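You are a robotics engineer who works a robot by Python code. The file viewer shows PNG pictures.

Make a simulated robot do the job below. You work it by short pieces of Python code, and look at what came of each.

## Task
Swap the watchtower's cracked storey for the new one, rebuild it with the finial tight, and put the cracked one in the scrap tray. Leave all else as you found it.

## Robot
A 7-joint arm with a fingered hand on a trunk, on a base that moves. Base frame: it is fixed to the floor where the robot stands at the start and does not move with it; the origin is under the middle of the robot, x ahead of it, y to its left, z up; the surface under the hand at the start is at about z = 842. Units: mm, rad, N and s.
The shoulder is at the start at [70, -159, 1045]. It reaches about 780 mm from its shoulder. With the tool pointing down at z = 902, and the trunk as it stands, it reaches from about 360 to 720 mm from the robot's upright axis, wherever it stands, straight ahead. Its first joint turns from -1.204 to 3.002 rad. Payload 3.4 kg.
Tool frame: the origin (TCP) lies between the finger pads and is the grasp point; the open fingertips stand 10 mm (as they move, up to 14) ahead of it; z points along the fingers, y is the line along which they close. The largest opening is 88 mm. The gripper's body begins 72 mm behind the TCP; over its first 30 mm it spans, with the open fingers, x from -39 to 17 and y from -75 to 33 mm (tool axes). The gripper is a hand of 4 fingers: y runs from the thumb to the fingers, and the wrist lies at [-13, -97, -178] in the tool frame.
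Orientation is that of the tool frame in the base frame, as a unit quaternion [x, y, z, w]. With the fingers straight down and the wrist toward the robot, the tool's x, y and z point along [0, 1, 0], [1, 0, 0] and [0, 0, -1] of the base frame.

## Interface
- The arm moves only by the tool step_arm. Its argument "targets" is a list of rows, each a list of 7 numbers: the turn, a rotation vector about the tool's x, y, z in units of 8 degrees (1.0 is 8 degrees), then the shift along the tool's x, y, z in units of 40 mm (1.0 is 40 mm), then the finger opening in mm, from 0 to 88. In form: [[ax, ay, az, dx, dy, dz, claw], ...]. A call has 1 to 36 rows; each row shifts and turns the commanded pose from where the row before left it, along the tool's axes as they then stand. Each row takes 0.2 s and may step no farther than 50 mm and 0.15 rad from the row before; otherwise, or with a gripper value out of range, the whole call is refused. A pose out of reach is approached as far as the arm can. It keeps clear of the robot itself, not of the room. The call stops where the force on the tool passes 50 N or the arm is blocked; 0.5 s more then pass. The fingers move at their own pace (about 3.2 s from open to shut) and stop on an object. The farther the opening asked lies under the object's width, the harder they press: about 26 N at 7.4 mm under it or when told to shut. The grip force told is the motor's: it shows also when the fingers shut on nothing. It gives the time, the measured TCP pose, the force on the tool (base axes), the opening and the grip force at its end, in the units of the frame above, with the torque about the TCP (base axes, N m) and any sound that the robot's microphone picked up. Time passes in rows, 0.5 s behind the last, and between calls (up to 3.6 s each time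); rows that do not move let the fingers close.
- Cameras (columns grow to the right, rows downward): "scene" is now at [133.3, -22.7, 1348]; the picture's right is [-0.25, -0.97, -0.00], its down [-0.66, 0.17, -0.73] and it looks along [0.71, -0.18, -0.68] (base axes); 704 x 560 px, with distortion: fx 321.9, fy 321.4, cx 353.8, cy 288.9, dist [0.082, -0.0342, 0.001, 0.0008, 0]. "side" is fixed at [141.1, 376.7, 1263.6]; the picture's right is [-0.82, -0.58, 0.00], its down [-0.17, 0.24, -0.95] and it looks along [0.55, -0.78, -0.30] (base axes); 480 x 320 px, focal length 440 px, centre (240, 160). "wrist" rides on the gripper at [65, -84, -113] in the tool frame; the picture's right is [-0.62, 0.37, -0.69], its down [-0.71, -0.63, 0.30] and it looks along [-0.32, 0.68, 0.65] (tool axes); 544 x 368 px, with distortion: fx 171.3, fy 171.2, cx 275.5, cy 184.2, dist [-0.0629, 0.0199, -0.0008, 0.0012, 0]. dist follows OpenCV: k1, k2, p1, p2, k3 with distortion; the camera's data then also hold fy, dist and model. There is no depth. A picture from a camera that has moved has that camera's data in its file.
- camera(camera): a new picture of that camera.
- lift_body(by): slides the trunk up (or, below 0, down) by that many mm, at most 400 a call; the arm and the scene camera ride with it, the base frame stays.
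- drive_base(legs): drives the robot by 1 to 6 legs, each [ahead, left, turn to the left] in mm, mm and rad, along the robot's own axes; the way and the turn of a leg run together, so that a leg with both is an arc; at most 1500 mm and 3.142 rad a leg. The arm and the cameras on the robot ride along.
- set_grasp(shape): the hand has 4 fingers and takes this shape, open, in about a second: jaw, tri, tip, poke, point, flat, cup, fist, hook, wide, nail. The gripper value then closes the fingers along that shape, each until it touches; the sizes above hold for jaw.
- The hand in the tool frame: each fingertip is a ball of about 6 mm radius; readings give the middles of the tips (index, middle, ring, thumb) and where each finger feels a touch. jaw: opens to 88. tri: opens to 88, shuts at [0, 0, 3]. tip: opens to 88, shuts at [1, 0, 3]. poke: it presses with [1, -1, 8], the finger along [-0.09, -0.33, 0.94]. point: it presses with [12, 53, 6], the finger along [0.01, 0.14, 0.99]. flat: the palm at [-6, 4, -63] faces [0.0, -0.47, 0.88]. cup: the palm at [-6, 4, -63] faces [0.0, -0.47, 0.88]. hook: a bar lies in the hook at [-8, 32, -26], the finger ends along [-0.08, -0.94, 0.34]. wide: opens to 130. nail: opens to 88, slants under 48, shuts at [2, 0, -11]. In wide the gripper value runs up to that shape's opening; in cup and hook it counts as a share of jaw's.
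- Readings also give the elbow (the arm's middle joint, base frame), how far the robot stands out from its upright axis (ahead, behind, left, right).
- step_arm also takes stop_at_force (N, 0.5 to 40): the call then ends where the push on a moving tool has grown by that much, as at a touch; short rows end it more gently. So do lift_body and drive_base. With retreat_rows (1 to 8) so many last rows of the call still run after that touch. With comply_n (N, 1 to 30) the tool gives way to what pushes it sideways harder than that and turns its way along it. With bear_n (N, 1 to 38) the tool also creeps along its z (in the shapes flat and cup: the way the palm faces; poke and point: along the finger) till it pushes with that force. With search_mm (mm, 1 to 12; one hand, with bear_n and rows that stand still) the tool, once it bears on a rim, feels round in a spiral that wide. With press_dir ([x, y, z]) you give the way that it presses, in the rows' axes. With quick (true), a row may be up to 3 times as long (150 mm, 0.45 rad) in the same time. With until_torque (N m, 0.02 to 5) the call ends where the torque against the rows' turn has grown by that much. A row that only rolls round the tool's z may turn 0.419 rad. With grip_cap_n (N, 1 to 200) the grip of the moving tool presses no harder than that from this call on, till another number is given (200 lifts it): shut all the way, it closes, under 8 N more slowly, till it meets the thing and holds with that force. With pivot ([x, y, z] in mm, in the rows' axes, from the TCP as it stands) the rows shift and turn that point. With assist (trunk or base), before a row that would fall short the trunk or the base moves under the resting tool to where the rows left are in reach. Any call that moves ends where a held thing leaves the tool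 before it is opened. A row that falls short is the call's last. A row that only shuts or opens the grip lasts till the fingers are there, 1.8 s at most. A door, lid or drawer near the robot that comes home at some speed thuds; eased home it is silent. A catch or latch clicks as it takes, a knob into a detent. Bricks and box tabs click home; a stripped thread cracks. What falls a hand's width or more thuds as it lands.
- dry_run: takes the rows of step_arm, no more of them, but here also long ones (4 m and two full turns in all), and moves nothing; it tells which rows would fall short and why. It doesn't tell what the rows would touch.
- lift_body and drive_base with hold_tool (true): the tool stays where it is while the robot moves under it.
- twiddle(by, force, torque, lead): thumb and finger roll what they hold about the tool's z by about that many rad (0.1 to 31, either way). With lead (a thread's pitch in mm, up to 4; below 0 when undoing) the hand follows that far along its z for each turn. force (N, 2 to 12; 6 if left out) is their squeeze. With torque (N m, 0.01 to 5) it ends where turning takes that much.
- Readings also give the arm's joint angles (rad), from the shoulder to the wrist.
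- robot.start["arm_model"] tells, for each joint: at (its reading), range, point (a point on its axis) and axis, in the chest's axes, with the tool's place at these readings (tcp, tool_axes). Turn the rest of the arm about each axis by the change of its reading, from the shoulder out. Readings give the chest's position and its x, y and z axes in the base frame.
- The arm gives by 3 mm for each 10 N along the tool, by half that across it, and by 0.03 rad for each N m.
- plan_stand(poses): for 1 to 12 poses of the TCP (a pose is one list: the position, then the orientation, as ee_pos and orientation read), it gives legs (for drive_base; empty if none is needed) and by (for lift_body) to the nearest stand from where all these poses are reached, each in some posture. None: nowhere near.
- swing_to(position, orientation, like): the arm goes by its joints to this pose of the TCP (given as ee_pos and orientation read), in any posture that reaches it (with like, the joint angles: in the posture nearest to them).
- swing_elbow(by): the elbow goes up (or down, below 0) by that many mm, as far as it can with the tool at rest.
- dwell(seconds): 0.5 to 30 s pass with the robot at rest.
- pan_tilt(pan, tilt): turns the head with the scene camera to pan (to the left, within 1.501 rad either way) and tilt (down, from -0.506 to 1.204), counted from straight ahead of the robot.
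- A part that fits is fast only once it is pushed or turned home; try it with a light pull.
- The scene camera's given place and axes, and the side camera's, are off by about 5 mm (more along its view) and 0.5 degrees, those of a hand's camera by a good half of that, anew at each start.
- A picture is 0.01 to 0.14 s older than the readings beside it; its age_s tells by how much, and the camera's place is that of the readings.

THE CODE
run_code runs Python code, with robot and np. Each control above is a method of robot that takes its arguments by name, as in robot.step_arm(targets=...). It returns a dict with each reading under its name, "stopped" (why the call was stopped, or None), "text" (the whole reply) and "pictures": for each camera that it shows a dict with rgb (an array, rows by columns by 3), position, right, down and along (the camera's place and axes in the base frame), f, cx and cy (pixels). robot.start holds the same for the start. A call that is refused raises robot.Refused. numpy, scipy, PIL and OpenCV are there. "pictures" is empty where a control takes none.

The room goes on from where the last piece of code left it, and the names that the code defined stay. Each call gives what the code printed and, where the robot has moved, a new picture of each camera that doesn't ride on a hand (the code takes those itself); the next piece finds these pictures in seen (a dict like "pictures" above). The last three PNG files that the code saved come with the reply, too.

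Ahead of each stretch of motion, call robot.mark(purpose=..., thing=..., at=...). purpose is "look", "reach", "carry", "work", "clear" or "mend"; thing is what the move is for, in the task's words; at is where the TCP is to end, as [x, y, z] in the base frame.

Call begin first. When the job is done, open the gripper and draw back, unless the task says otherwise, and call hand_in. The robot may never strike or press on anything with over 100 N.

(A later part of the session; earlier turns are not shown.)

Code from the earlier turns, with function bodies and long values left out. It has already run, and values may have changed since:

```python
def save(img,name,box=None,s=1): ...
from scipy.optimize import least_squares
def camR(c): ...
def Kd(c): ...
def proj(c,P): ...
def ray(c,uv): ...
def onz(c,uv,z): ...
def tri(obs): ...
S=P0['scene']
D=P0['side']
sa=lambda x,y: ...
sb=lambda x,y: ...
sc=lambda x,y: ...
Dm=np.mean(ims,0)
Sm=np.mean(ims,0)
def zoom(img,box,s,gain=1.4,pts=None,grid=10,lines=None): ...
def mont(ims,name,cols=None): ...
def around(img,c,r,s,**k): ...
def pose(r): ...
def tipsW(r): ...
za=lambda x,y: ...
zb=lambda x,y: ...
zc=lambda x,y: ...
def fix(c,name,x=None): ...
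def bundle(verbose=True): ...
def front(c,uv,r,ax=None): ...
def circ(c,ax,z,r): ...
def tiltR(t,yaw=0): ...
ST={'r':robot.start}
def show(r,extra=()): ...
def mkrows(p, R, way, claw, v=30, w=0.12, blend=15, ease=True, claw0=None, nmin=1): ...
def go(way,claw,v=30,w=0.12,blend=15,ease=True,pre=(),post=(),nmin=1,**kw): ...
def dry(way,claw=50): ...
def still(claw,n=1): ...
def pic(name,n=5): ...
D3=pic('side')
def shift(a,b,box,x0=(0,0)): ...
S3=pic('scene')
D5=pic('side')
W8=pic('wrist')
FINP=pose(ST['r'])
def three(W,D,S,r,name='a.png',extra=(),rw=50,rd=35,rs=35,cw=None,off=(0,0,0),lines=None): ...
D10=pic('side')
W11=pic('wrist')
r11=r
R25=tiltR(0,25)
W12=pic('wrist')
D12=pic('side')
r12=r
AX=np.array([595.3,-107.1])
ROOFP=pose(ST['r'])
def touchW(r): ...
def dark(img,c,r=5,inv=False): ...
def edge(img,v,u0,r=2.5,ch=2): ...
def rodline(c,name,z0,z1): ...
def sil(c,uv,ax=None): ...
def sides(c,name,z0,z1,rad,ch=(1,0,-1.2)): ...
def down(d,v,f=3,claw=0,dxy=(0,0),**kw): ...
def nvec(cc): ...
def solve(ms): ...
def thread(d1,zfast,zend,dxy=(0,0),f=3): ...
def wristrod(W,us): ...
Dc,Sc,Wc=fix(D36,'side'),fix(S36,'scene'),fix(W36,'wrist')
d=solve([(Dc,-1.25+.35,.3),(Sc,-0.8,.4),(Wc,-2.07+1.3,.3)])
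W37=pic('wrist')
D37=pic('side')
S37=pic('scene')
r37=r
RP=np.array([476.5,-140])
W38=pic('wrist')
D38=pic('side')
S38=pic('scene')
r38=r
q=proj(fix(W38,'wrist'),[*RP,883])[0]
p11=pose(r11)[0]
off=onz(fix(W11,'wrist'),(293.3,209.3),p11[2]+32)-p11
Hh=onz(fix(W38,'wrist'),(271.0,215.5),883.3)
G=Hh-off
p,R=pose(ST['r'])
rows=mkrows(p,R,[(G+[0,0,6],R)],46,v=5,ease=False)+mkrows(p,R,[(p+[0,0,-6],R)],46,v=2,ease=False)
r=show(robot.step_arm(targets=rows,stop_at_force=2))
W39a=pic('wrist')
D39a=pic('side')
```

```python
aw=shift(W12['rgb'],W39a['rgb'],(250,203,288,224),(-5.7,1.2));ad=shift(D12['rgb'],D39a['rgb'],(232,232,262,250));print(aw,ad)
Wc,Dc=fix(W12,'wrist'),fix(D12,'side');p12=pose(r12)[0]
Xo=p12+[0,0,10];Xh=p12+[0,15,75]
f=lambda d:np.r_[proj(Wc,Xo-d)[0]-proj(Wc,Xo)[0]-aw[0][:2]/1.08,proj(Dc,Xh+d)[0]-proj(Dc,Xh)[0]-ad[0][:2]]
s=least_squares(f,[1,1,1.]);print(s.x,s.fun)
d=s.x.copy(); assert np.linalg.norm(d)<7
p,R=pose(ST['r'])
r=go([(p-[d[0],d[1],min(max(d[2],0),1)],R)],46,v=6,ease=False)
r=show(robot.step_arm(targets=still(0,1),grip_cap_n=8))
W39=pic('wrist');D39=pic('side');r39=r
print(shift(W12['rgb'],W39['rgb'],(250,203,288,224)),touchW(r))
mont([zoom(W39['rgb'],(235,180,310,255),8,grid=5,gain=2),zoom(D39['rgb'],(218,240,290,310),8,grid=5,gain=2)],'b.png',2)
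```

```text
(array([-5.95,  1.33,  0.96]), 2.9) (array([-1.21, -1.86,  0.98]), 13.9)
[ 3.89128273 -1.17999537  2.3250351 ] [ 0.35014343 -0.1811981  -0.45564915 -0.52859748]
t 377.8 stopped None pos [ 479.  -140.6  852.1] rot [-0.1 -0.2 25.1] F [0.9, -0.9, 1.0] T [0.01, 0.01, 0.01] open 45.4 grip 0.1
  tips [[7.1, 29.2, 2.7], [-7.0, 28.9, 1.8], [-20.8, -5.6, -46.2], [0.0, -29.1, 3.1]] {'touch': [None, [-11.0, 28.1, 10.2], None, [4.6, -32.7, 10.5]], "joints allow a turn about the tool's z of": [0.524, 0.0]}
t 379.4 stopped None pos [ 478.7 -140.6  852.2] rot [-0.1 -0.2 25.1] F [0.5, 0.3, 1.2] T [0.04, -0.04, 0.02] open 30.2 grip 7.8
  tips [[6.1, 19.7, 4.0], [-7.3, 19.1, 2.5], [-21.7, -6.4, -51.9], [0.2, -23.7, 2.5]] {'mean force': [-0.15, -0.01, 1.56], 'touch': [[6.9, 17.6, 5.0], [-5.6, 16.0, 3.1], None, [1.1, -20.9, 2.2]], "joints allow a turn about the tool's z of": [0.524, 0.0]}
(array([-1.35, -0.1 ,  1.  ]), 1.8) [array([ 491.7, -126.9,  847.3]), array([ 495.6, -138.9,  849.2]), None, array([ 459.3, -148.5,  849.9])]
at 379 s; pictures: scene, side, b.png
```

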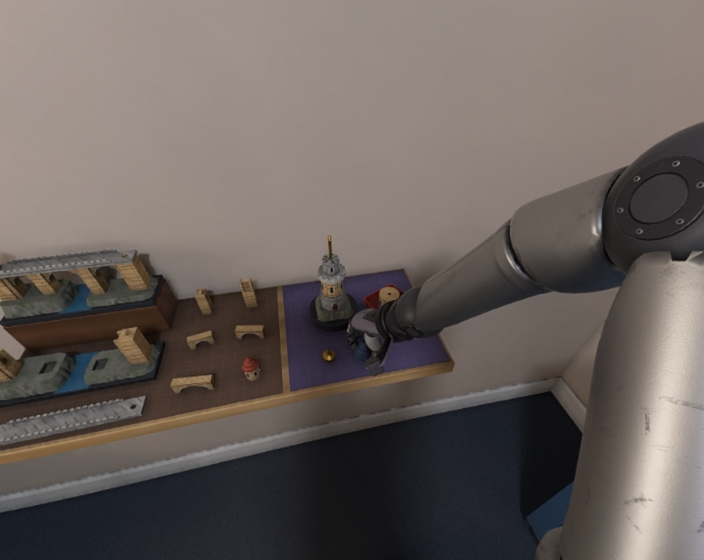

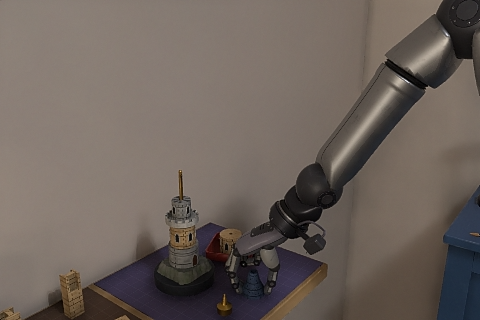

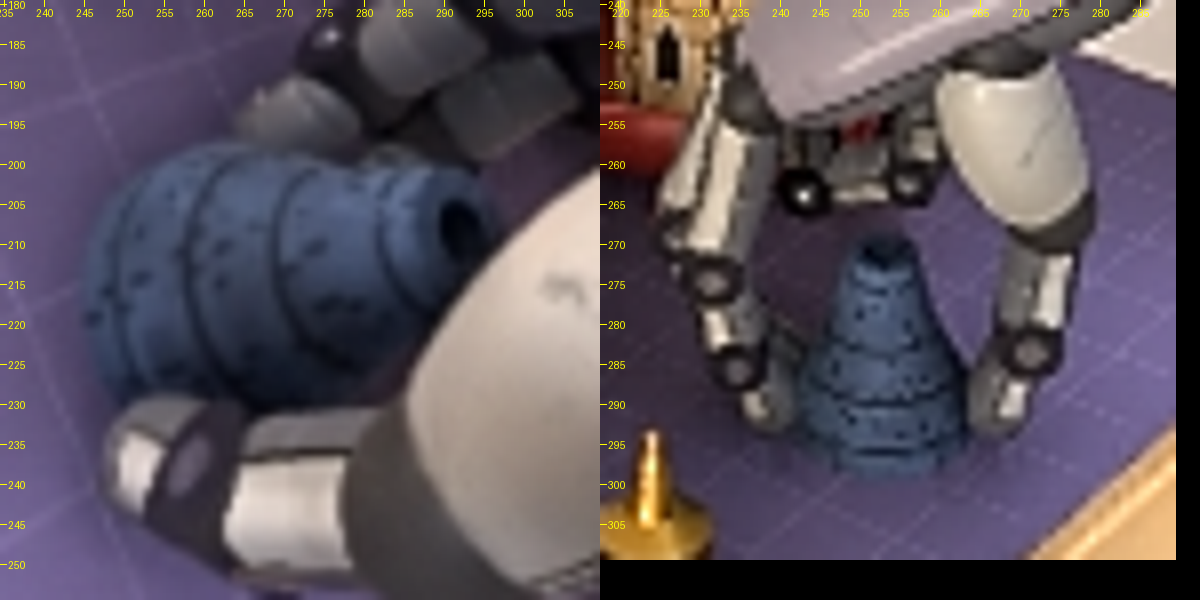

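```python
p,R=pose(ST['r'])
Tg=AX+[2.0,0]
robot.mark(purpose='carry',thing='roof',at=[*Tg,999])
r=go([(p+[0,0,130],R),((530,-125,1077),R),((*Tg,1077),R),((*Tg,1059),R)],0,v=26,blend=25)
W40=pic('wrist');D40=pic('side');S40=pic('scene');r40=r
z=pose(r)[0][2]
three(W40,D40,S40,r40,off=(0,0,0),lines=[(AX,z+32,7),(AX,z-8.5,18)])
print(shift(W39['rgb'],W40['rgb'],(250,203,288,224)))
print('rod side',rodline(D40,'side',998,1028),'scene',rodline(S40,'scene',1004,1028))
sides(D40,'side',z-10,z+32,18,ch=(1,0,-1)) if False else None
def blue(c,name,vs,u0,u1):
    cc=fix(c,name);print(name)
    for v in vs:
        row=c['rgb'][v,u0:u1];b=(row[:,2]-row[:,0])
        us=np.arange(0,len(b)-1,.05);pr=np.interp(us,np.arange(len(b)),b);k=pr.argmax();hi=np.percentile(b,85)
        lo=np.minimum(b[:4].mean(),0),np.minimum(b[-4:].mean(),0)
        L=us[np.where(pr>(hi+lo[0])/2)[0][0]]+u0;Rr=us[np.where(pr>(hi+lo[1])/2)[0][-1]]+u0
        a,z=sil(cc,(L,v));bb=sil(cc,(Rr,v))[0];print('  v',v,'z',z,'mid %.2f w %.1f'%((a+bb)/2,bb-a))
blue(D40,'side',list(range(142,154,3))+list(range(162,168)),160,198);blue(S40,'scene',range(226,237,2),312,342)
print(wristrod(W40,range(231,244,2)).T,sil(fix(W40,'wrist'),(291.9,209.2)))
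```

```text
t 383.0 stopped None pos [ 597.6 -107.2 1058. ] rot [ 0.  -0.2 25.1] F [0.0, -0.3, -0.4] T [0.0, 0.0, -0.04] open 30.3 grip 8.3
  tips [[6.1, 19.7, 4.0], [-7.3, 19.1, 2.5], [-21.4, -4.7, -55.0], [0.2, -23.7, 2.5]] {'touch': [[5.9, 16.7, 3.7], [-6.2, 16.0, 2.9], None, [0.6, -19.2, 1.9]], "joints allow a turn about the tool's z of": [1.92, -1.047]}
(array([-0.31, -0.32,  0.63]), 10.1)
rod side (np.float64(-0.41), np.float64(4.89), array([-0.001, -0.462])) scene (np.float64(-0.05), np.float64(4.59), array([-0.039, -0.783]))
side
  v 142 z 1085.7 mid -1.32 w 13.2
  v 145 z 1080.9 mid -0.78 w 14.9
  v 148 z 1076.1 mid 0.04 w 16.8
  v 151 z 1071.3 mid 0.63 w 19.7
  v 162 z 1054.0 mid -1.20 w 33.9
  v 163 z 1052.4 mid -0.78 w 33.7
  v 164 z 1050.7 mid -0.38 w 33.5
  v 165 z 1049.0 mid -0.46 w 32.5
  v 166 z 1047.3 mid -0.85 w 30.3
  v 167 z 1045.6 mid -1.29 w 26.6
scene
  v 226 z 1059.0 mid -4.53 w 25.6
  v 228 z 1055.1 mid -4.12 w 25.8
  v 230 z 1051.2 mid -4.25 w 24.8
  v 232 z 1047.2 mid -4.09 w 24.0
  v 234 z 1043.1 mid -3.04 w 21.9
  v 236 z 1038.8 mid -2.41 w 17.6
[[1.0000e+00 7.7000e-01 8.9000e-01 9.1000e-01 1.2800e+00 7.8000e-01
  9.6000e-01]
 [9.9780e+02 1.0023e+03 1.0064e+03 1.0105e+03 1.0143e+03 1.0184e+03
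  1.0221e+03]] (1.62, 1089.2)
at 383 s; pictures: scene, side, a.png
```

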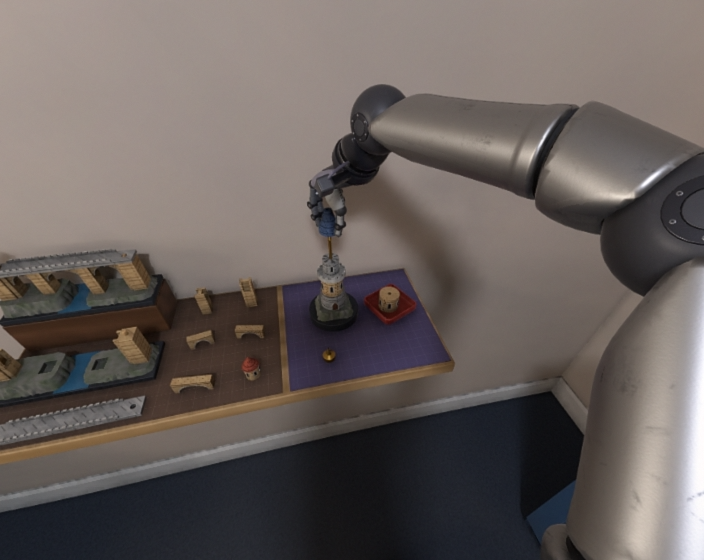

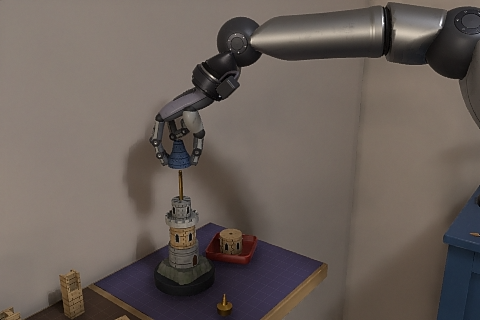

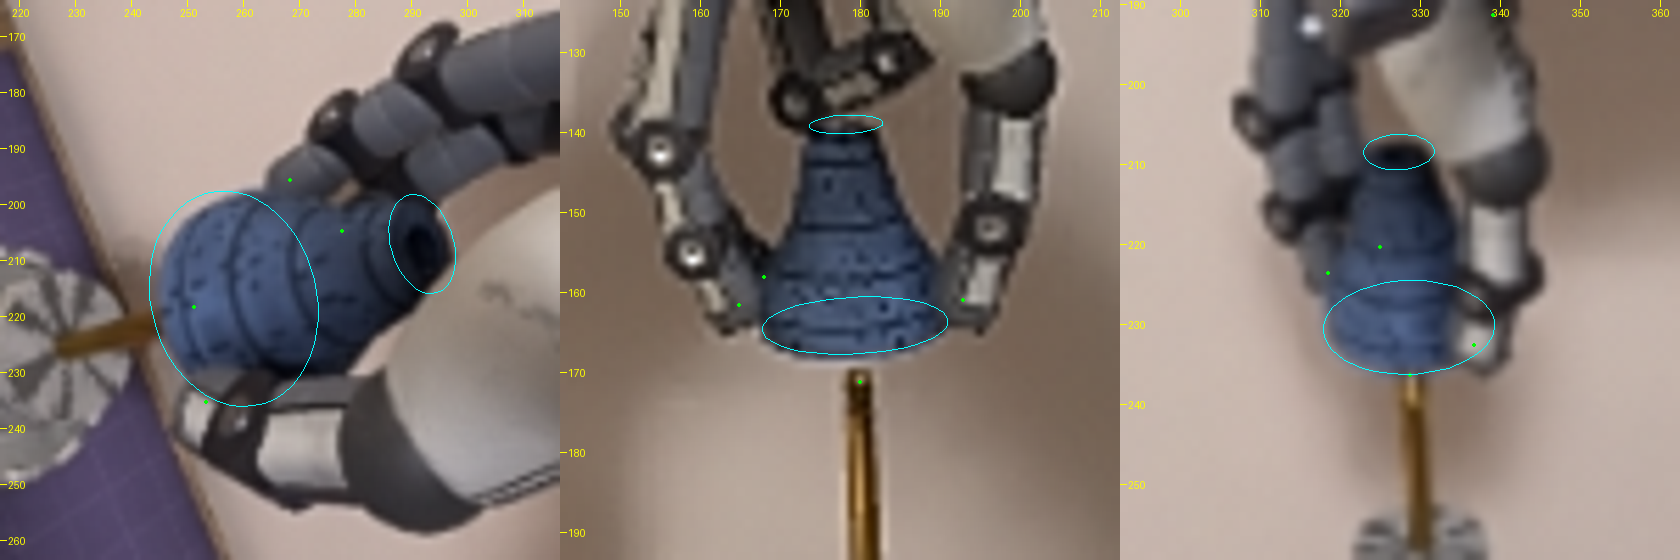

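```python
r=thread(18,1005,993,dxy=(-0.6,0.35))
W41=pic('wrist');D41=pic('side');S41=pic('scene');r41=r
three(W41,D41,S41,r41,off=(0,0,10),lines=[(AX,990.5,18)])
print('base',shift(Dm,D41['rgb'],(160,252,205,283)),'roof',shift(D10['rgb'],D41['rgb'],(173,180,190,205)))
Sc,Dc=fix(S41,'scene'),fix(D41,'side');F=FINP[0][:2]
L=[(F,843,11),(F,852.5,11),(F,873.5,.7)]
mont([around(D41['rgb'],(224,305),15,16,lines=[circ(Dc,*l) for l in L],grid=5),around(S41['rgb'],(328,354),15,16,lines=[circ(Sc,*l) for l in L],grid=5)],'b.png')
```

```text
21 rows
t 387.6 stopped stopped in row 21: the force on the tool changed by as much as was asked; the commanded pose now lies on the row's line, as far along as the tool got pos [ 596.8 -107.2 1000.7] rot [-0.1 -0.2 25.1] F [-1.6, -0.2, 0.2] T [0.04, 0.01, 0.02] open 30.0 grip 7.8
  tips [[6.1, 19.7, 4.0], [-7.3, 19.1, 2.5], [-21.4, -4.7, -55.0], [0.9, -23.8, 2.0]] {'touch': [[6.9, 15.9, 3.9], [-6.3, 15.2, 2.6], None, [0.4, -20.1, 2.0]], "joints allow a turn about the tool's z of": [1.571, -1.222], 'stopped in row 21': "the force on the tool changed by as much as was asked; the commanded pose now lies on the row's line, as far along as the tool got"}
base (array([ 0.04, -0.01,  0.97]), 3.5) roof (array([-0.5 , -0.13,  1.  ]), 5.9)
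at 388 s; pictures: scene, side, a.png, b.png
```

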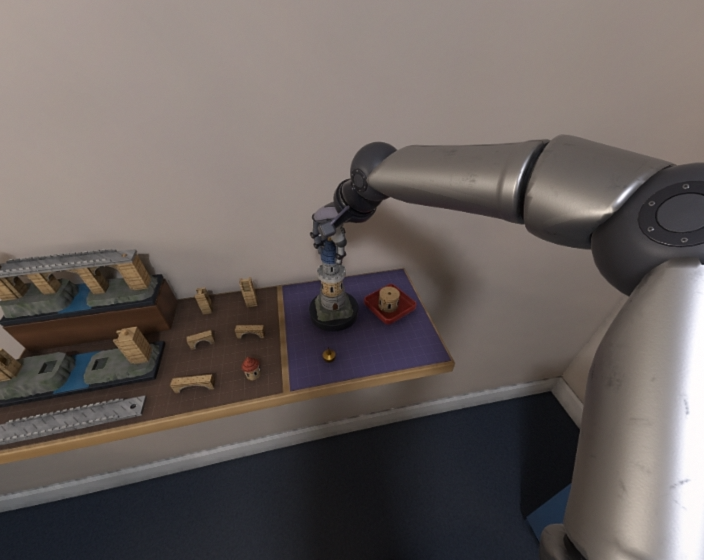

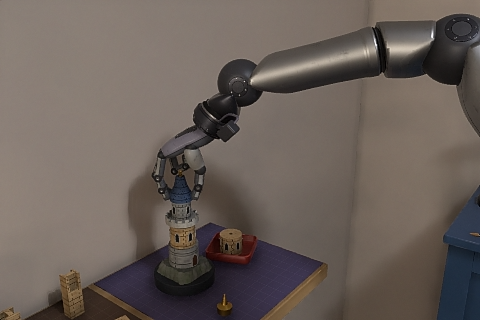

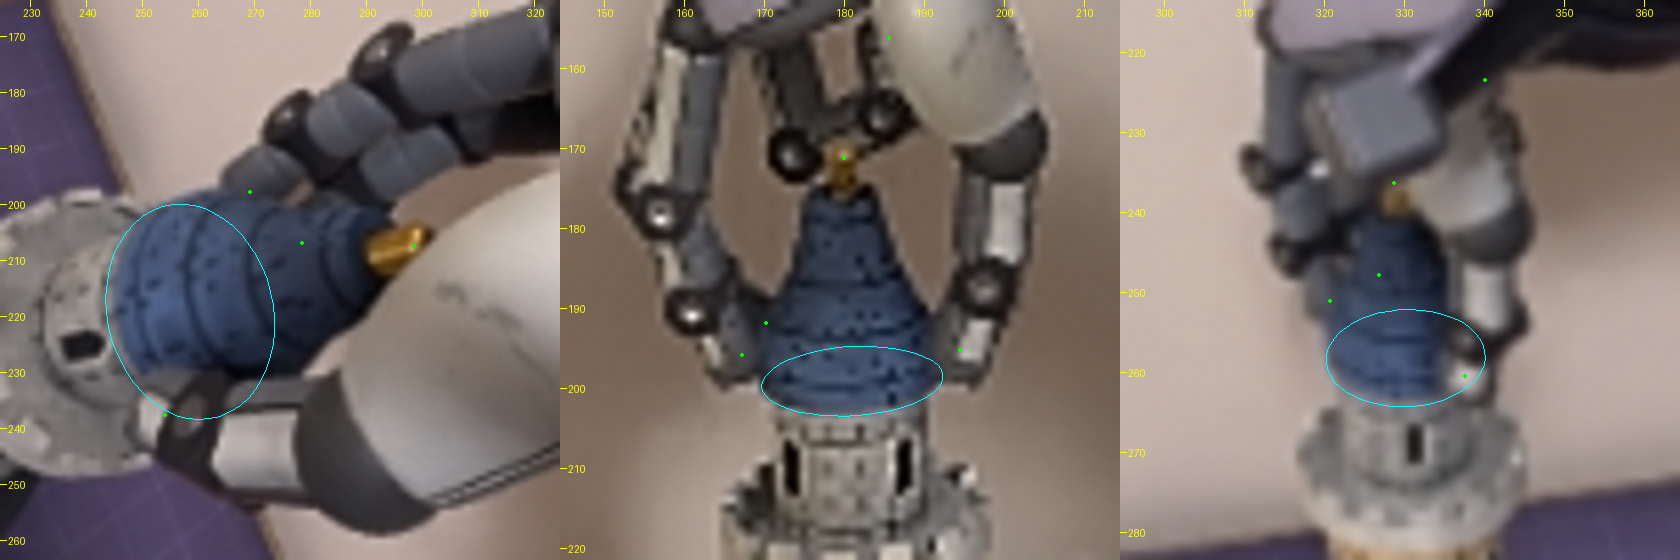

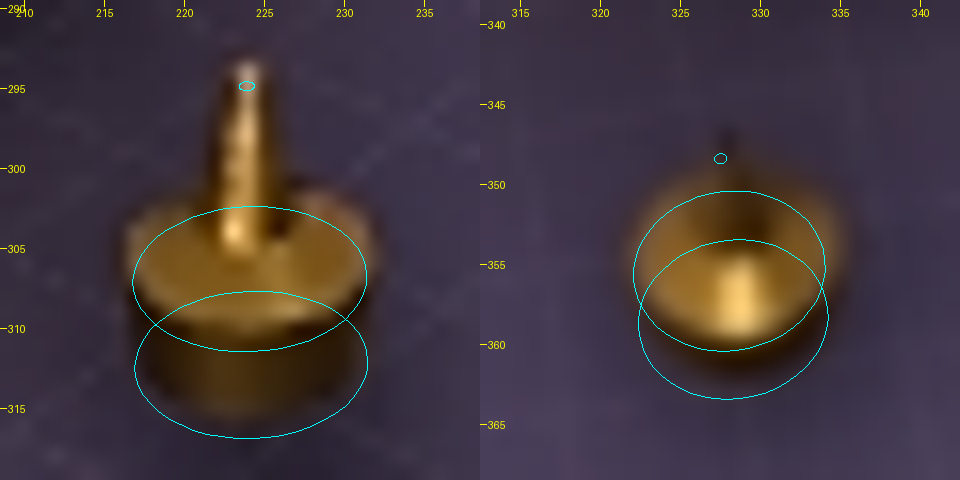

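```python
p,R=pose(ST['r'])
robot.mark(purpose='clear',thing='roof',at=[p[0],p[1],1068])
r=go([((p[0],p[1],1068),R25)],52,v=25,pre=still(52))
FP=np.array([486.6,-74.8])
robot.mark(purpose='reach',thing='finial',at=[*FP,852.5])
show(robot.set_grasp(shape='tip'))
r=go([((535,-89,1066),R25),((*FP,985),R25),((*FP,875),R25)],42,v=28,blend=35)
W42=pic('wrist');D42=pic('side');S42=pic('scene');r42=r
three(W42,D42,S42,r42,off=(0,0,-10),lines=[(FP,853.3,11)])
q=proj(fix(W42,'wrist'),[*FP,862])[0];print(q)
mont([around(W42['rgb'],q,20,14,grid=5,gain=1.8),around(W8['rgb'],(269,213),20,14,grid=5,gain=1.8)],'b.png')
```

```text
t 390.2 stopped None pos [ 597.7 -107.1 1066.4] rot [ 0.2  0.3 25.1] F [0.6, 0.2, -0.3] T [0.02, 0.0, 0.0] open 52.7 grip 0.1
  tips [[8.3, 31.5, 3.5], [-7.2, 31.9, 3.3], [-21.4, -6.1, -46.4], [-0.3, -32.3, 1.9]] {"joints allow a turn about the tool's z of": [1.92, -1.047]}
t 391.1 stopped None pos [ 597.7 -107.2 1066.3] rot [ 0.2  0.3 25.1] F [-0.5, -0.1, 0.0] T [0.02, -0.03, 0.0] open 75.6 grip 0.2
  tips [[0.4, 49.2, 1.9], [-7.1, -2.9, -37.8], [-21.4, -6.1, -46.4], [0.0, -50.4, 0.7]] {}
t 394.2 stopped None pos [485.  -75.5 875.2] rot [ 0.  0. 25.] F [-0.6, 0.5, 0.0] T [0.01, 0.0, -0.02] open 41.7 grip 0.0
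  tips [[0.1, 26.5, 2.5], [-6.2, -2.9, -40.2], [-21.5, -5.8, -46.1], [0.2, -27.6, 0.8]] {"joints allow a turn about the tool's z of": [0.349, -3.316]}
[259.03629505 216.4470483 ]
at 394 s; pictures: scene, side, a.png, b.png
```

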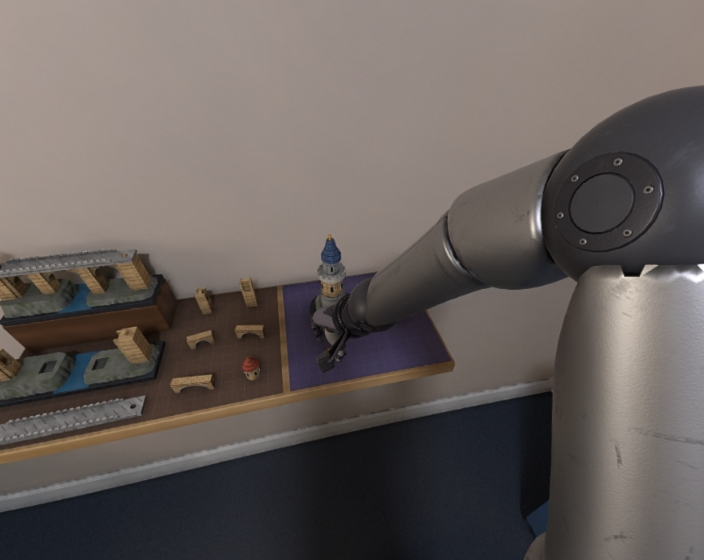

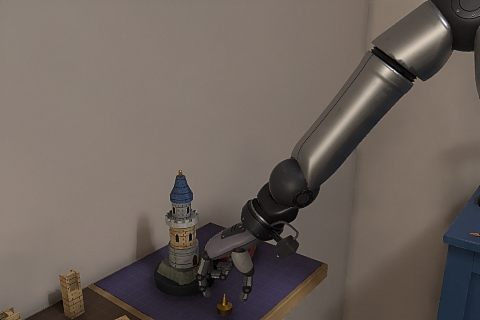

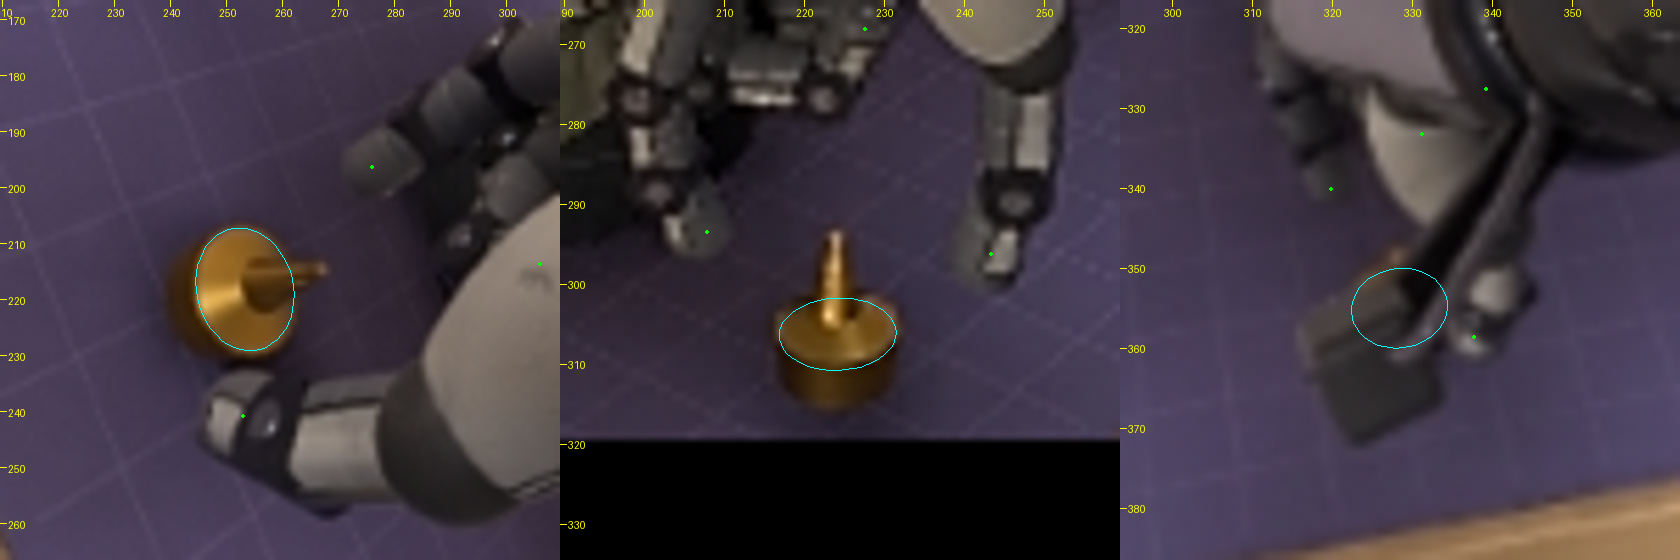

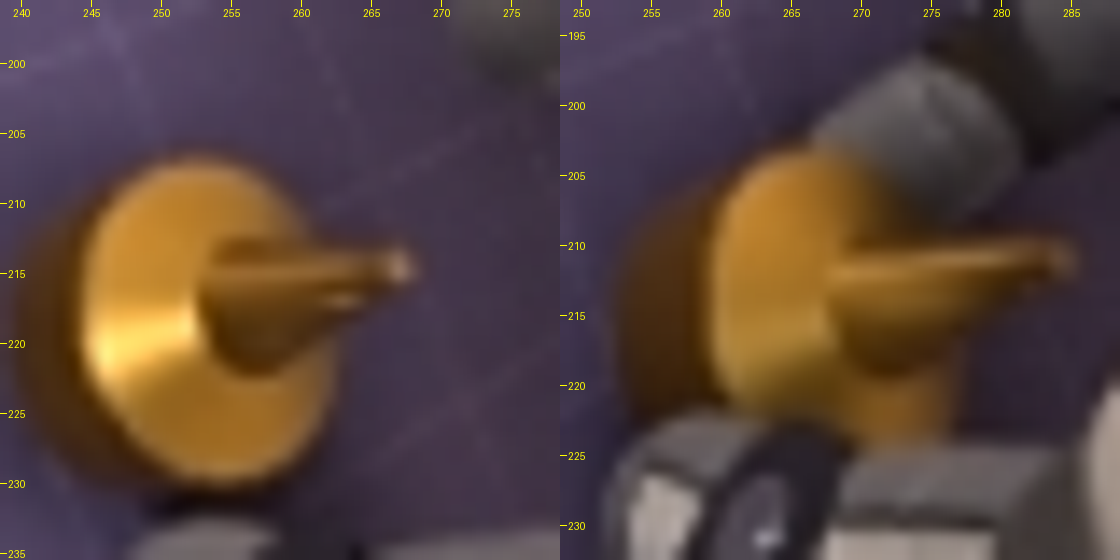

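```python
G=np.array([486.8,-74.7,852.4])
p,R=pose(ST['r'])
rows=mkrows(p,R,[(G+[0,0,6],R)],34,v=5,ease=False)+mkrows(p,R,[(p+[0,0,-6],R)],34,v=2,ease=False)
r=show(robot.step_arm(targets=rows,stop_at_force=2))
W43a=pic('wrist');D43a=pic('side')
sh=shift(W8['rgb'],W43a['rgb'],(253,205,286,221));print(sh)
if abs(sh[0][0])<2.5 and abs(sh[0][1])<1.8:
    r=show(robot.step_arm(targets=still(0,1),grip_cap_n=8))
W43=pic('wrist');D43=pic('side');r43=r
print(shift(W8['rgb'],W43['rgb'],(253,205,286,221)),touchW(r))
mont([zoom(W43['rgb'],(240,185,300,245),9,grid=5,gain=2),zoom(D43a['rgb'],(198,270,250,320),10,grid=5,gain=2),zoom(D43['rgb'],(198,270,250,320),10,grid=5,gain=2)],'b.png')
```

```text
t 396.3 stopped None pos [487.1 -74.3 852.4] rot [-0.1 -0.1 25. ] F [-0.3, -0.5, 0.9] T [-0.02, -0.03, 0.02] open 34.5 grip 0.0
  tips [[0.6, 22.2, 3.2], [-7.4, -3.3, -39.0], [-21.5, -5.8, -46.1], [0.4, -23.6, 2.1]] {'touch': [[2.7, 23.4, 10.5], None, None, None], "joints allow a turn about the tool's z of": [0.349, -3.491]}
(array([-0.89,  1.13,  0.94]), 5.7)
t 398.1 stopped None pos [487.2 -74.8 852.5] rot [-0.1 -0.1 25. ] F [1.9, -0.2, 2.0] T [0.02, -0.04, -0.01] open 19.4 grip 8.1
  tips [[-0.8, 14.1, 2.8], [-7.1, -2.7, -44.8], [-21.0, -6.3, -51.5], [-1.1, -15.8, 1.7]] {'mean force': [0.6, 0.38, 1.96], 'touch': [[0.1, 12.2, 5.3], None, None, [0.6, -11.8, 2.0]], "joints allow a turn about the tool's z of": [0.349, -3.491]}
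(array([-0.19, -0.82,  0.97]), 4.1) [array([498.2, -69.6, 847.2]), None, None, array([476.3, -79.2, 850.5])]
at 398 s; pictures: scene, side, b.png
```

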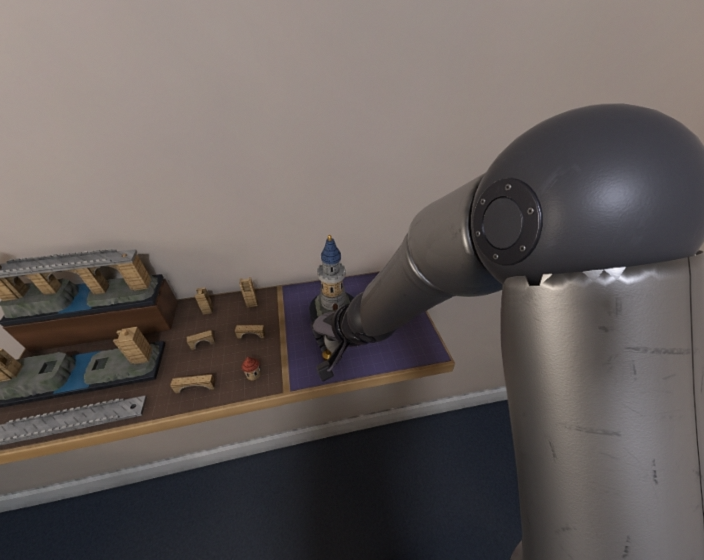

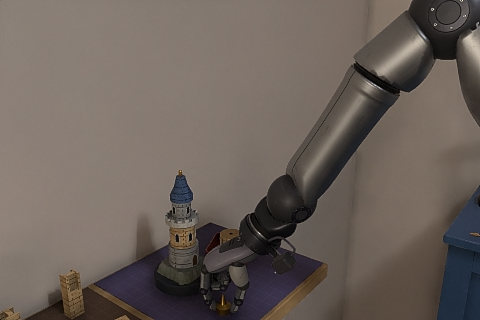

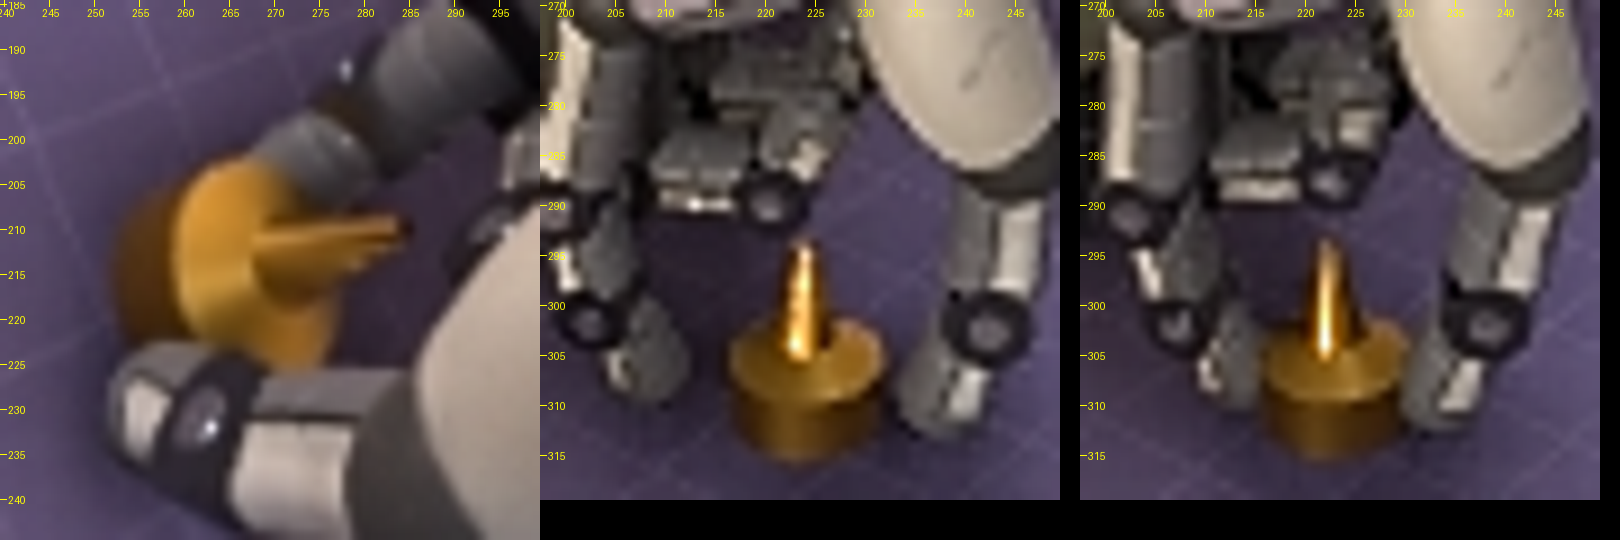

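```python
p,R=pose(ST['r'])
R65=tiltR(0,65)
robot.mark(purpose='carry',thing='finial',at=[*AX,1045])
r=go([(p+[0,0,130],tiltR(0,35)),((535,-90,1076),tiltR(0,52)),((*AX,1076),R65),((*AX,1058.5),R65)],0,v=26,blend=25)
W44=pic('wrist');D44=pic('side');S44=pic('scene');r44=r
z=pose(r)[0][2]
print(shift(W43['rgb'],W44['rgb'],(253,205,286,221)))
def gold(c,name,vs,u0,u1,pr_=True):
    cc=fix(c,name);o=[]
    for v in vs:
        row=c['rgb'][v,u0:u1];b=(row[:,0]-row[:,2])/(row[:,0]+row[:,2]+20)
        us=np.arange(0,len(b)-1,.05);pr=np.interp(us,np.arange(len(b)),b)
        k=np.where(pr>0.3)[0]
        if len(k)==0: continue
        a,z=sil(cc,(us[k[0]]+u0,v));bb=sil(cc,(us[k[-1]]+u0,v))[0];o.append((v,z,round((a+bb)/2,2),round(bb-a,1)))
    if pr_: print(name,o)
    return np.array(o)
gold(D44,'side',range(146,177),168,192);gold(S44,'scene',range(215,241),318,340)
mont([zoom(W44['rgb'],(235,190,290,240),10,grid=5),zoom(D44['rgb'],(162,142,198,182),14,grid=5),zoom(S44['rgb'],(310,208,346,248),14,grid=5)],'a.png')
```

```text
t 401.8 stopped None pos [ 595.8 -104.3 1057. ] rot [ 0.  0. 65.] F [0.4, 0.2, -0.5] T [-0.01, 0.04, -0.04] open 18.9 grip 8.3
  tips [[0.8, 13.9, 2.9], [-6.3, -1.9, -48.5], [-22.2, -3.6, -56.2], [0.7, -15.5, 1.8]] {'touch': [[1.3, 9.8, 2.4], None, None, [1.8, -11.5, 1.9]], "joints allow a turn about the tool's z of": [2.618, -0.349]}
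(array([-0.72, -3.39,  0.56]), 20.6)
side [(148, 1075.8, -1.2, 0.6), (149, 1074.2, -1.35, 2.3), (150, 1072.6, -0.92, 2.7), (151, 1071.1, -2.02, 6.0), (152, 1069.5, -2.07, 6.7), (153, 1067.9, -2.17, 6.8), (154, 1066.3, -1.83, 7.8), (155, 1064.7, -1.67, 8.4), (156, 1063.1, -1.97, 9.3), (157, 1061.5, -1.2, 12.4), (158, 1060.0, -1.0, 16.8), (159, 1058.5, -1.25, 19.2), (160, 1056.8, -1.45, 19.3), (161, 1055.2, -1.13, 19.0), (162, 1053.5, -0.98, 18.8), (163, 1051.9, -0.82, 19.0), (164, 1050.3, -0.89, 19.2), (165, 1048.6, -1.12, 19.2), (166, 1047.0, -2.51, 16.7), (167, 1045.2, -3.33, 10.1), (170, 1039.9, -0.96, 1.9), (171, 1038.2, -1.27, 1.1), (172, 1036.6, 0.06, 5.1), (173, 1034.9, -0.06, 4.4), (174, 1033.2, 0.18, 4.6), (175, 1031.5, -0.71, 1.7)]
scene [(217, 1074.6, -2.58, 3.0), (218, 1072.8, -2.84, 4.3), (219, 1071.0, -2.74, 4.7), (220, 1069.2, -3.25, 6.5), (221, 1067.4, -3.23, 7.8), (222, 1065.5, -3.33, 8.8), (223, 1063.7, -2.89, 11.3), (224, 1061.9, -2.12, 16.1), (225, 1060.1, -2.46, 18.3), (226, 1058.3, -3.02, 18.9), (227, 1056.4, -3.29, 18.6), (228, 1054.4, -3.23, 18.3), (229, 1052.5, -3.37, 18.3), (230, 1050.6, -3.56, 18.5), (231, 1048.6, -3.28, 18.4), (232, 1046.6, -3.48, 16.8), (233, 1044.4, -3.67, 12.3), (234, 1042.0, -0.87, 4.5), (235, 1039.9, 0.43, 2.2), (237, 1035.9, 0.07, 4.4), (238, 1033.9, 0.01, 4.4)]
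at 402 s; pictures: scene, side, a.png
```

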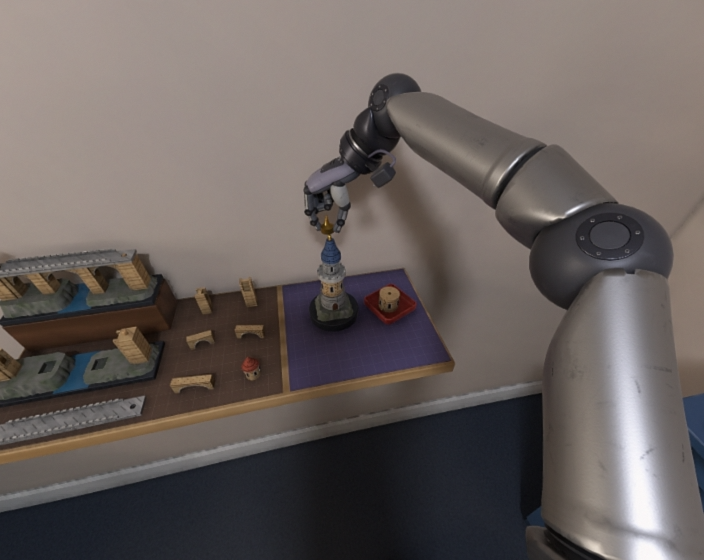

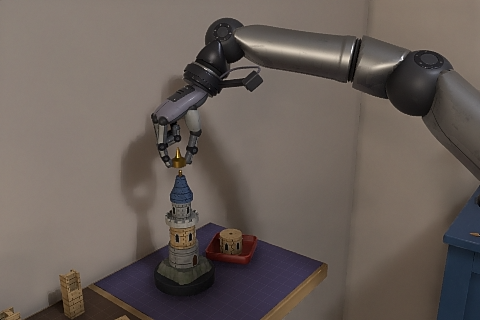

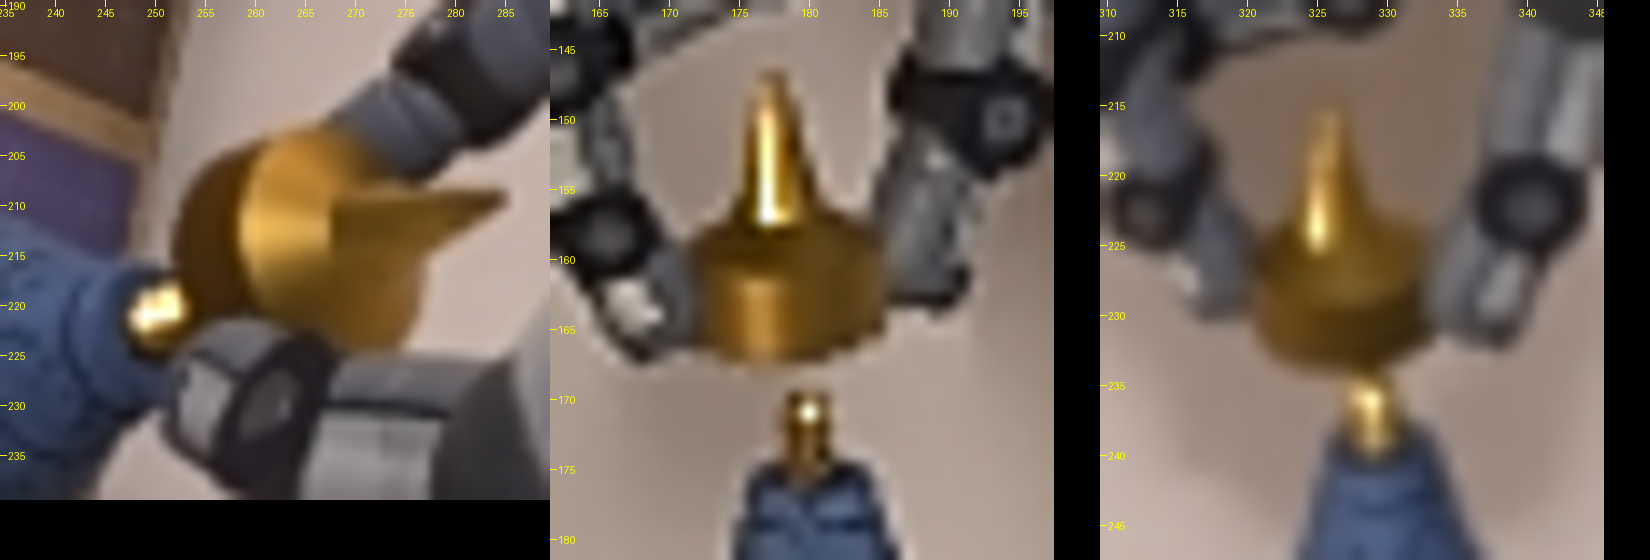

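```python
D0=dict(D,rgb=Dm);S0=dict(S,rgb=Sm)
def finoff(c,name):
    o=gold(c,name,range(140,178) if name=='side' else range(208,243),*((168,192) if name=='side' else (318,340)),pr_=False)
    i=np.where(o[:,3]>17.5)[0]; body=o[i][:-1]; sp=o[:i[0]]; sp=sp[(sp[:,3]>4)&(sp[:,3]<10)]
    return round(np.median(body[:,2]),2),round(np.median(sp[:,2]),2),round(o[i,1].mean(),1)
for n,c in (('start',D0),('3',D3),('5',D5),('44',D44)): print('side',n,finoff(c,'side'))
for n,c in (('start',S0),('3',S3),('44',S44)): print('scene',n,finoff(c,'scene'))
Dc,Sc,Wc=fix(D44,'side'),fix(S44,'scene'),fix(W44,'wrist')
print('wrist rod',sil(Wc,(251.6,220.0)),'tip',sil(Wc,(284.7,209.5)),'body',sil(Wc,(267.6,213.5)),nvec(Wc))
print(wristrod(W44,[249,250]).T)
zoom(W44['rgb'],(225,198,290,245),16,grid=5,gain=1.1,pts=[(251.6,220.0),(284.7,209.5),(267.6,213.5)],lines=[circ(Wc,AX,1031,7),circ(Wc,AX,1038,2.9)]).save('a.png')
```

```text
side start (np.float64(-0.25), np.float64(-0.27), np.float64(1037.9))
side 3 (np.float64(-0.24), np.float64(0.0), np.float64(1038.7))
side 5 (np.float64(-0.24), np.float64(-0.12), np.float64(1041.2))
side 44 (np.float64(-1.06), np.float64(-2.0), np.float64(1053.5))
scene start (np.float64(0.08), np.float64(0.42), np.float64(1037.9))
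scene 3 (np.float64(-0.1), np.float64(0.06), np.float64(1039.1))
scene 44 (np.float64(-3.26), np.float64(-3.23), np.float64(1054.4))
wrist rod (-2.0, 1035.6) tip (-3.09, 1080.8) body (-3.8, 1060.2) [ 0.4400244  -0.89798582]
[[   1.18    1.33]
 [1030.   1031.6 ]]
at 402 s; pictures: a.png
```

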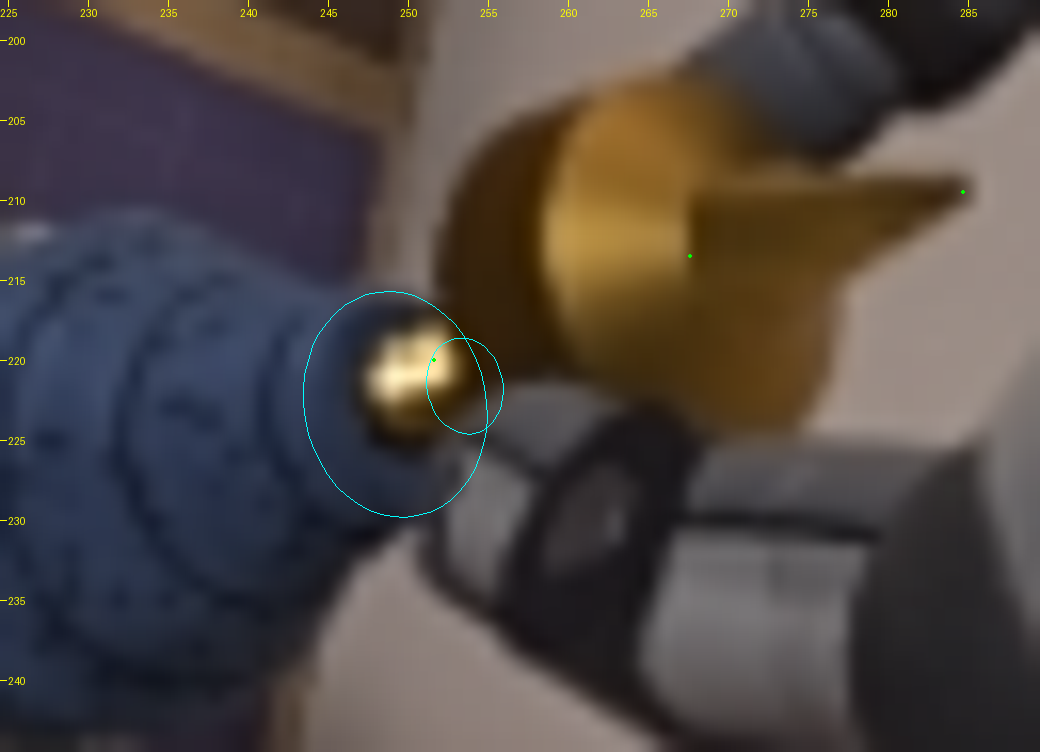

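```python
d=solve([(Dc,-1.4,.4),(Sc,-3.25,.25),(Wc,-2.7,.6)])
p,R=pose(ST['r'])
r=go([(p+[-d[0],-d[1],-3.5],R)],0,v=3,ease=False)
W45=pic('wrist');D45=pic('side');S45=pic('scene');r45=r
print(finoff(D45,'side'),finoff(S45,'scene'))
print(shift(D44['rgb'],D45['rgb'],(168,148,190,166),(1,2)),shift(S44['rgb'],S45['rgb'],(316,216,338,232),(2,2)),shift(S44['rgb'],S45['rgb'],(318,244,342,270)))
Wc=fix(W45,'wrist')
mont([zoom(W45['rgb'],(235,190,290,240),10,grid=5,lines=[circ(Wc,AX,1031,7)]),zoom(D45['rgb'],(162,142,198,182),14,grid=5,lines=[proj(fix(D45,'side'),[[*AX,1020],[*AX,1085]])]),zoom(S45['rgb'],(310,208,346,248),14,grid=5,lines=[proj(fix(S45,'scene'),[[*AX,1020],[*AX,1085]])])],'a.png')
```

```text
meas [-1.4, -3.25, -2.7] offset [-0.81  3.27] res [-0.26, 0.17, -0.6]
t 402.6 stopped None pos [ 598.2 -108.5 1054.4] rot [ 0.   0.2 65. ] F [0.0, -0.4, 0.0] T [-0.05, 0.0, -0.02] open 18.9 grip 7.7
  tips [[0.8, 13.9, 2.9], [-6.3, -1.9, -48.5], [-22.2, -3.6, -56.2], [0.7, -15.5, 1.8]] {'touch': [[1.8, 10.7, 3.1], None, None, [0.8, -11.7, 1.9]], "joints allow a turn about the tool's z of": [2.618, -0.349]}
(np.float64(1.23), np.float64(0.42), np.float64(1051.8)) (np.float64(0.58), np.float64(1.07), np.float64(1052.2))
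(array([1.68, 0.87, 1.  ]), 12.7) (array([2.18, 0.7 , 0.99]), 4.6) (array([-0.02,  0.01,  1.  ]), 2.2)
at 403 s; pictures: scene, side, a.png
```

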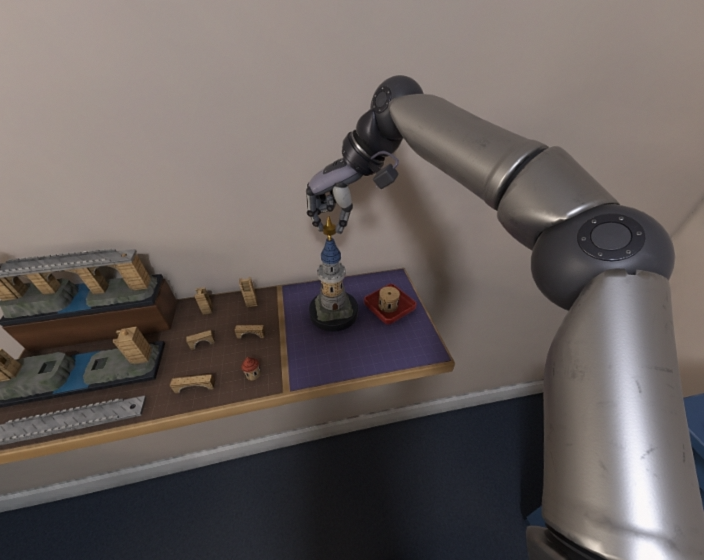

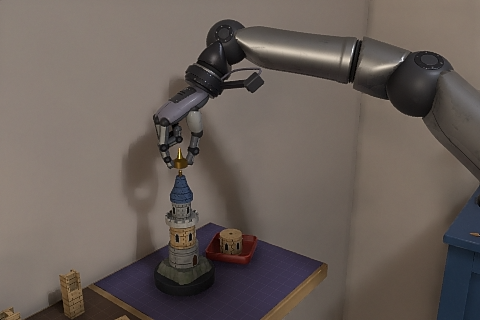

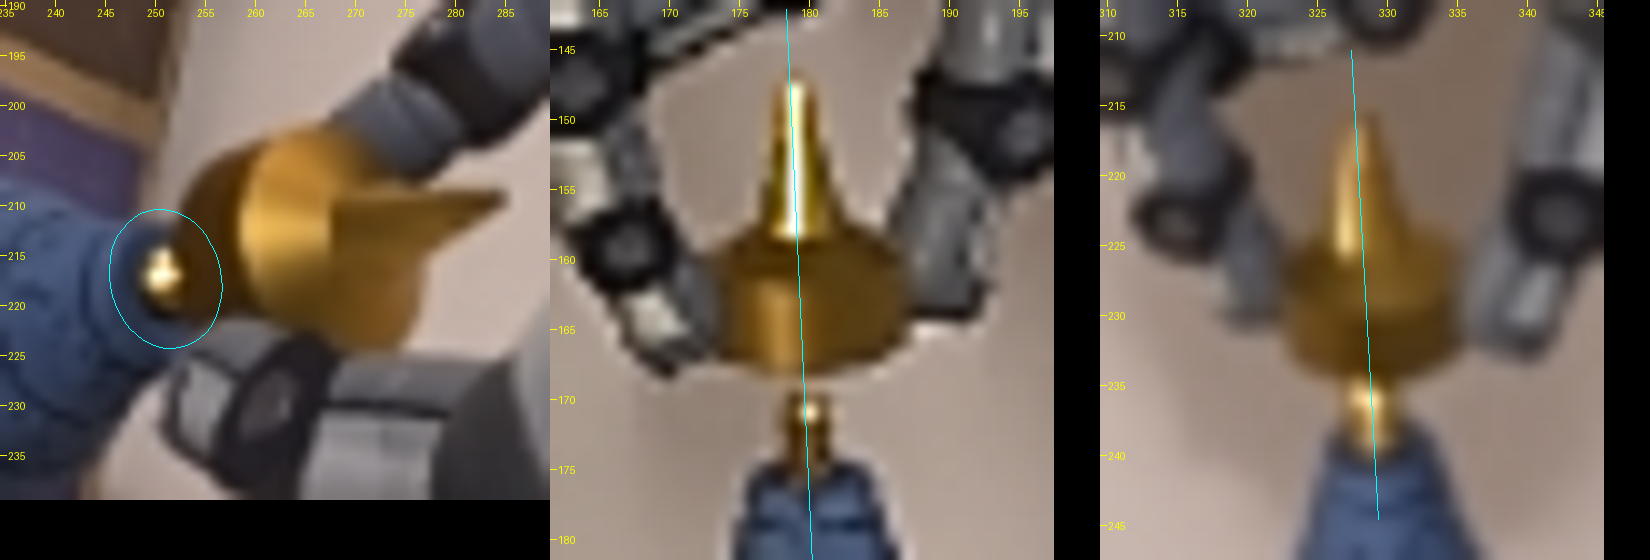

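```python
p,R=pose(ST['r'])
rows=mkrows(p,R,[(p+[1.0,0.35,-2.5],R)],0,v=3.5,ease=False)+mkrows(p,R,[(p+[0,0,-11],R)],0,v=1.1,ease=False)
r=show(robot.step_arm(targets=rows,stop_at_force=2))
def lookfin(r):
    W,Dd,Ss=pic('wrist'),pic('side'),pic('scene')
    for c,n in((Dd,'side'),(Ss,'scene')):
        try: print(n,finoff(c,n))
        except Exception as e: print(n,'hidden')
    print('base',shift(Dm,Dd['rgb'],(160,252,205,283)))
    mont([zoom(W['rgb'],(235,190,290,240),10,grid=5,lines=[circ(fix(W,'wrist'),AX,1031,7)]),zoom(Dd['rgb'],(162,145,198,185),14,grid=5,lines=[proj(fix(Dd,'side'),[[*AX,1020],[*AX,1085]])]),zoom(Ss['rgb'],(310,211,346,251),14,grid=5,lines=[proj(fix(Ss,'scene'),[[*AX,1020],[*AX,1085]])])],'a.png')
    return W,Dd,Ss
W46,D46,S46=lookfin(r);r46=r
print('fin',shift(Dm,D46['rgb'],(175,158,185,178),(0,-3)))
```

```text
t 404.8 stopped stopped in row 9: the force on the tool changed by as much as was asked; the commanded pose now lies on the row's line, as far along as the tool got pos [ 598.  -109.6 1046.2] rot [ 0.   0.2 65. ] F [-1.7, 2.7, -0.5] T [-0.01, 0.03, -0.01] open 17.9 grip 7.7
  tips [[0.6, 14.8, 3.4], [-6.3, -1.9, -48.5], [-22.2, -3.6, -56.2], [1.8, -16.1, 2.2]] {'touch': [[1.0, 11.3, 3.1], None, None, [2.7, -11.3, 2.0]], "joints allow a turn about the tool's z of": [2.793, -0.349], 'stopped in row 9': "the force on the tool changed by as much as was asked; the commanded pose now lies on the row's line, as far along as the tool got"}
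side (np.float64(0.46), np.float64(-0.2), np.float64(1042.8))
scene (np.float64(-0.25), np.float64(-0.23), np.float64(1043.2))
base (array([ 0.04, -0.02,  0.97]), 3.6)
fin (array([-0.12, -3.86,  0.81]), 30.3)
at 405 s; pictures: scene, side, a.png
```

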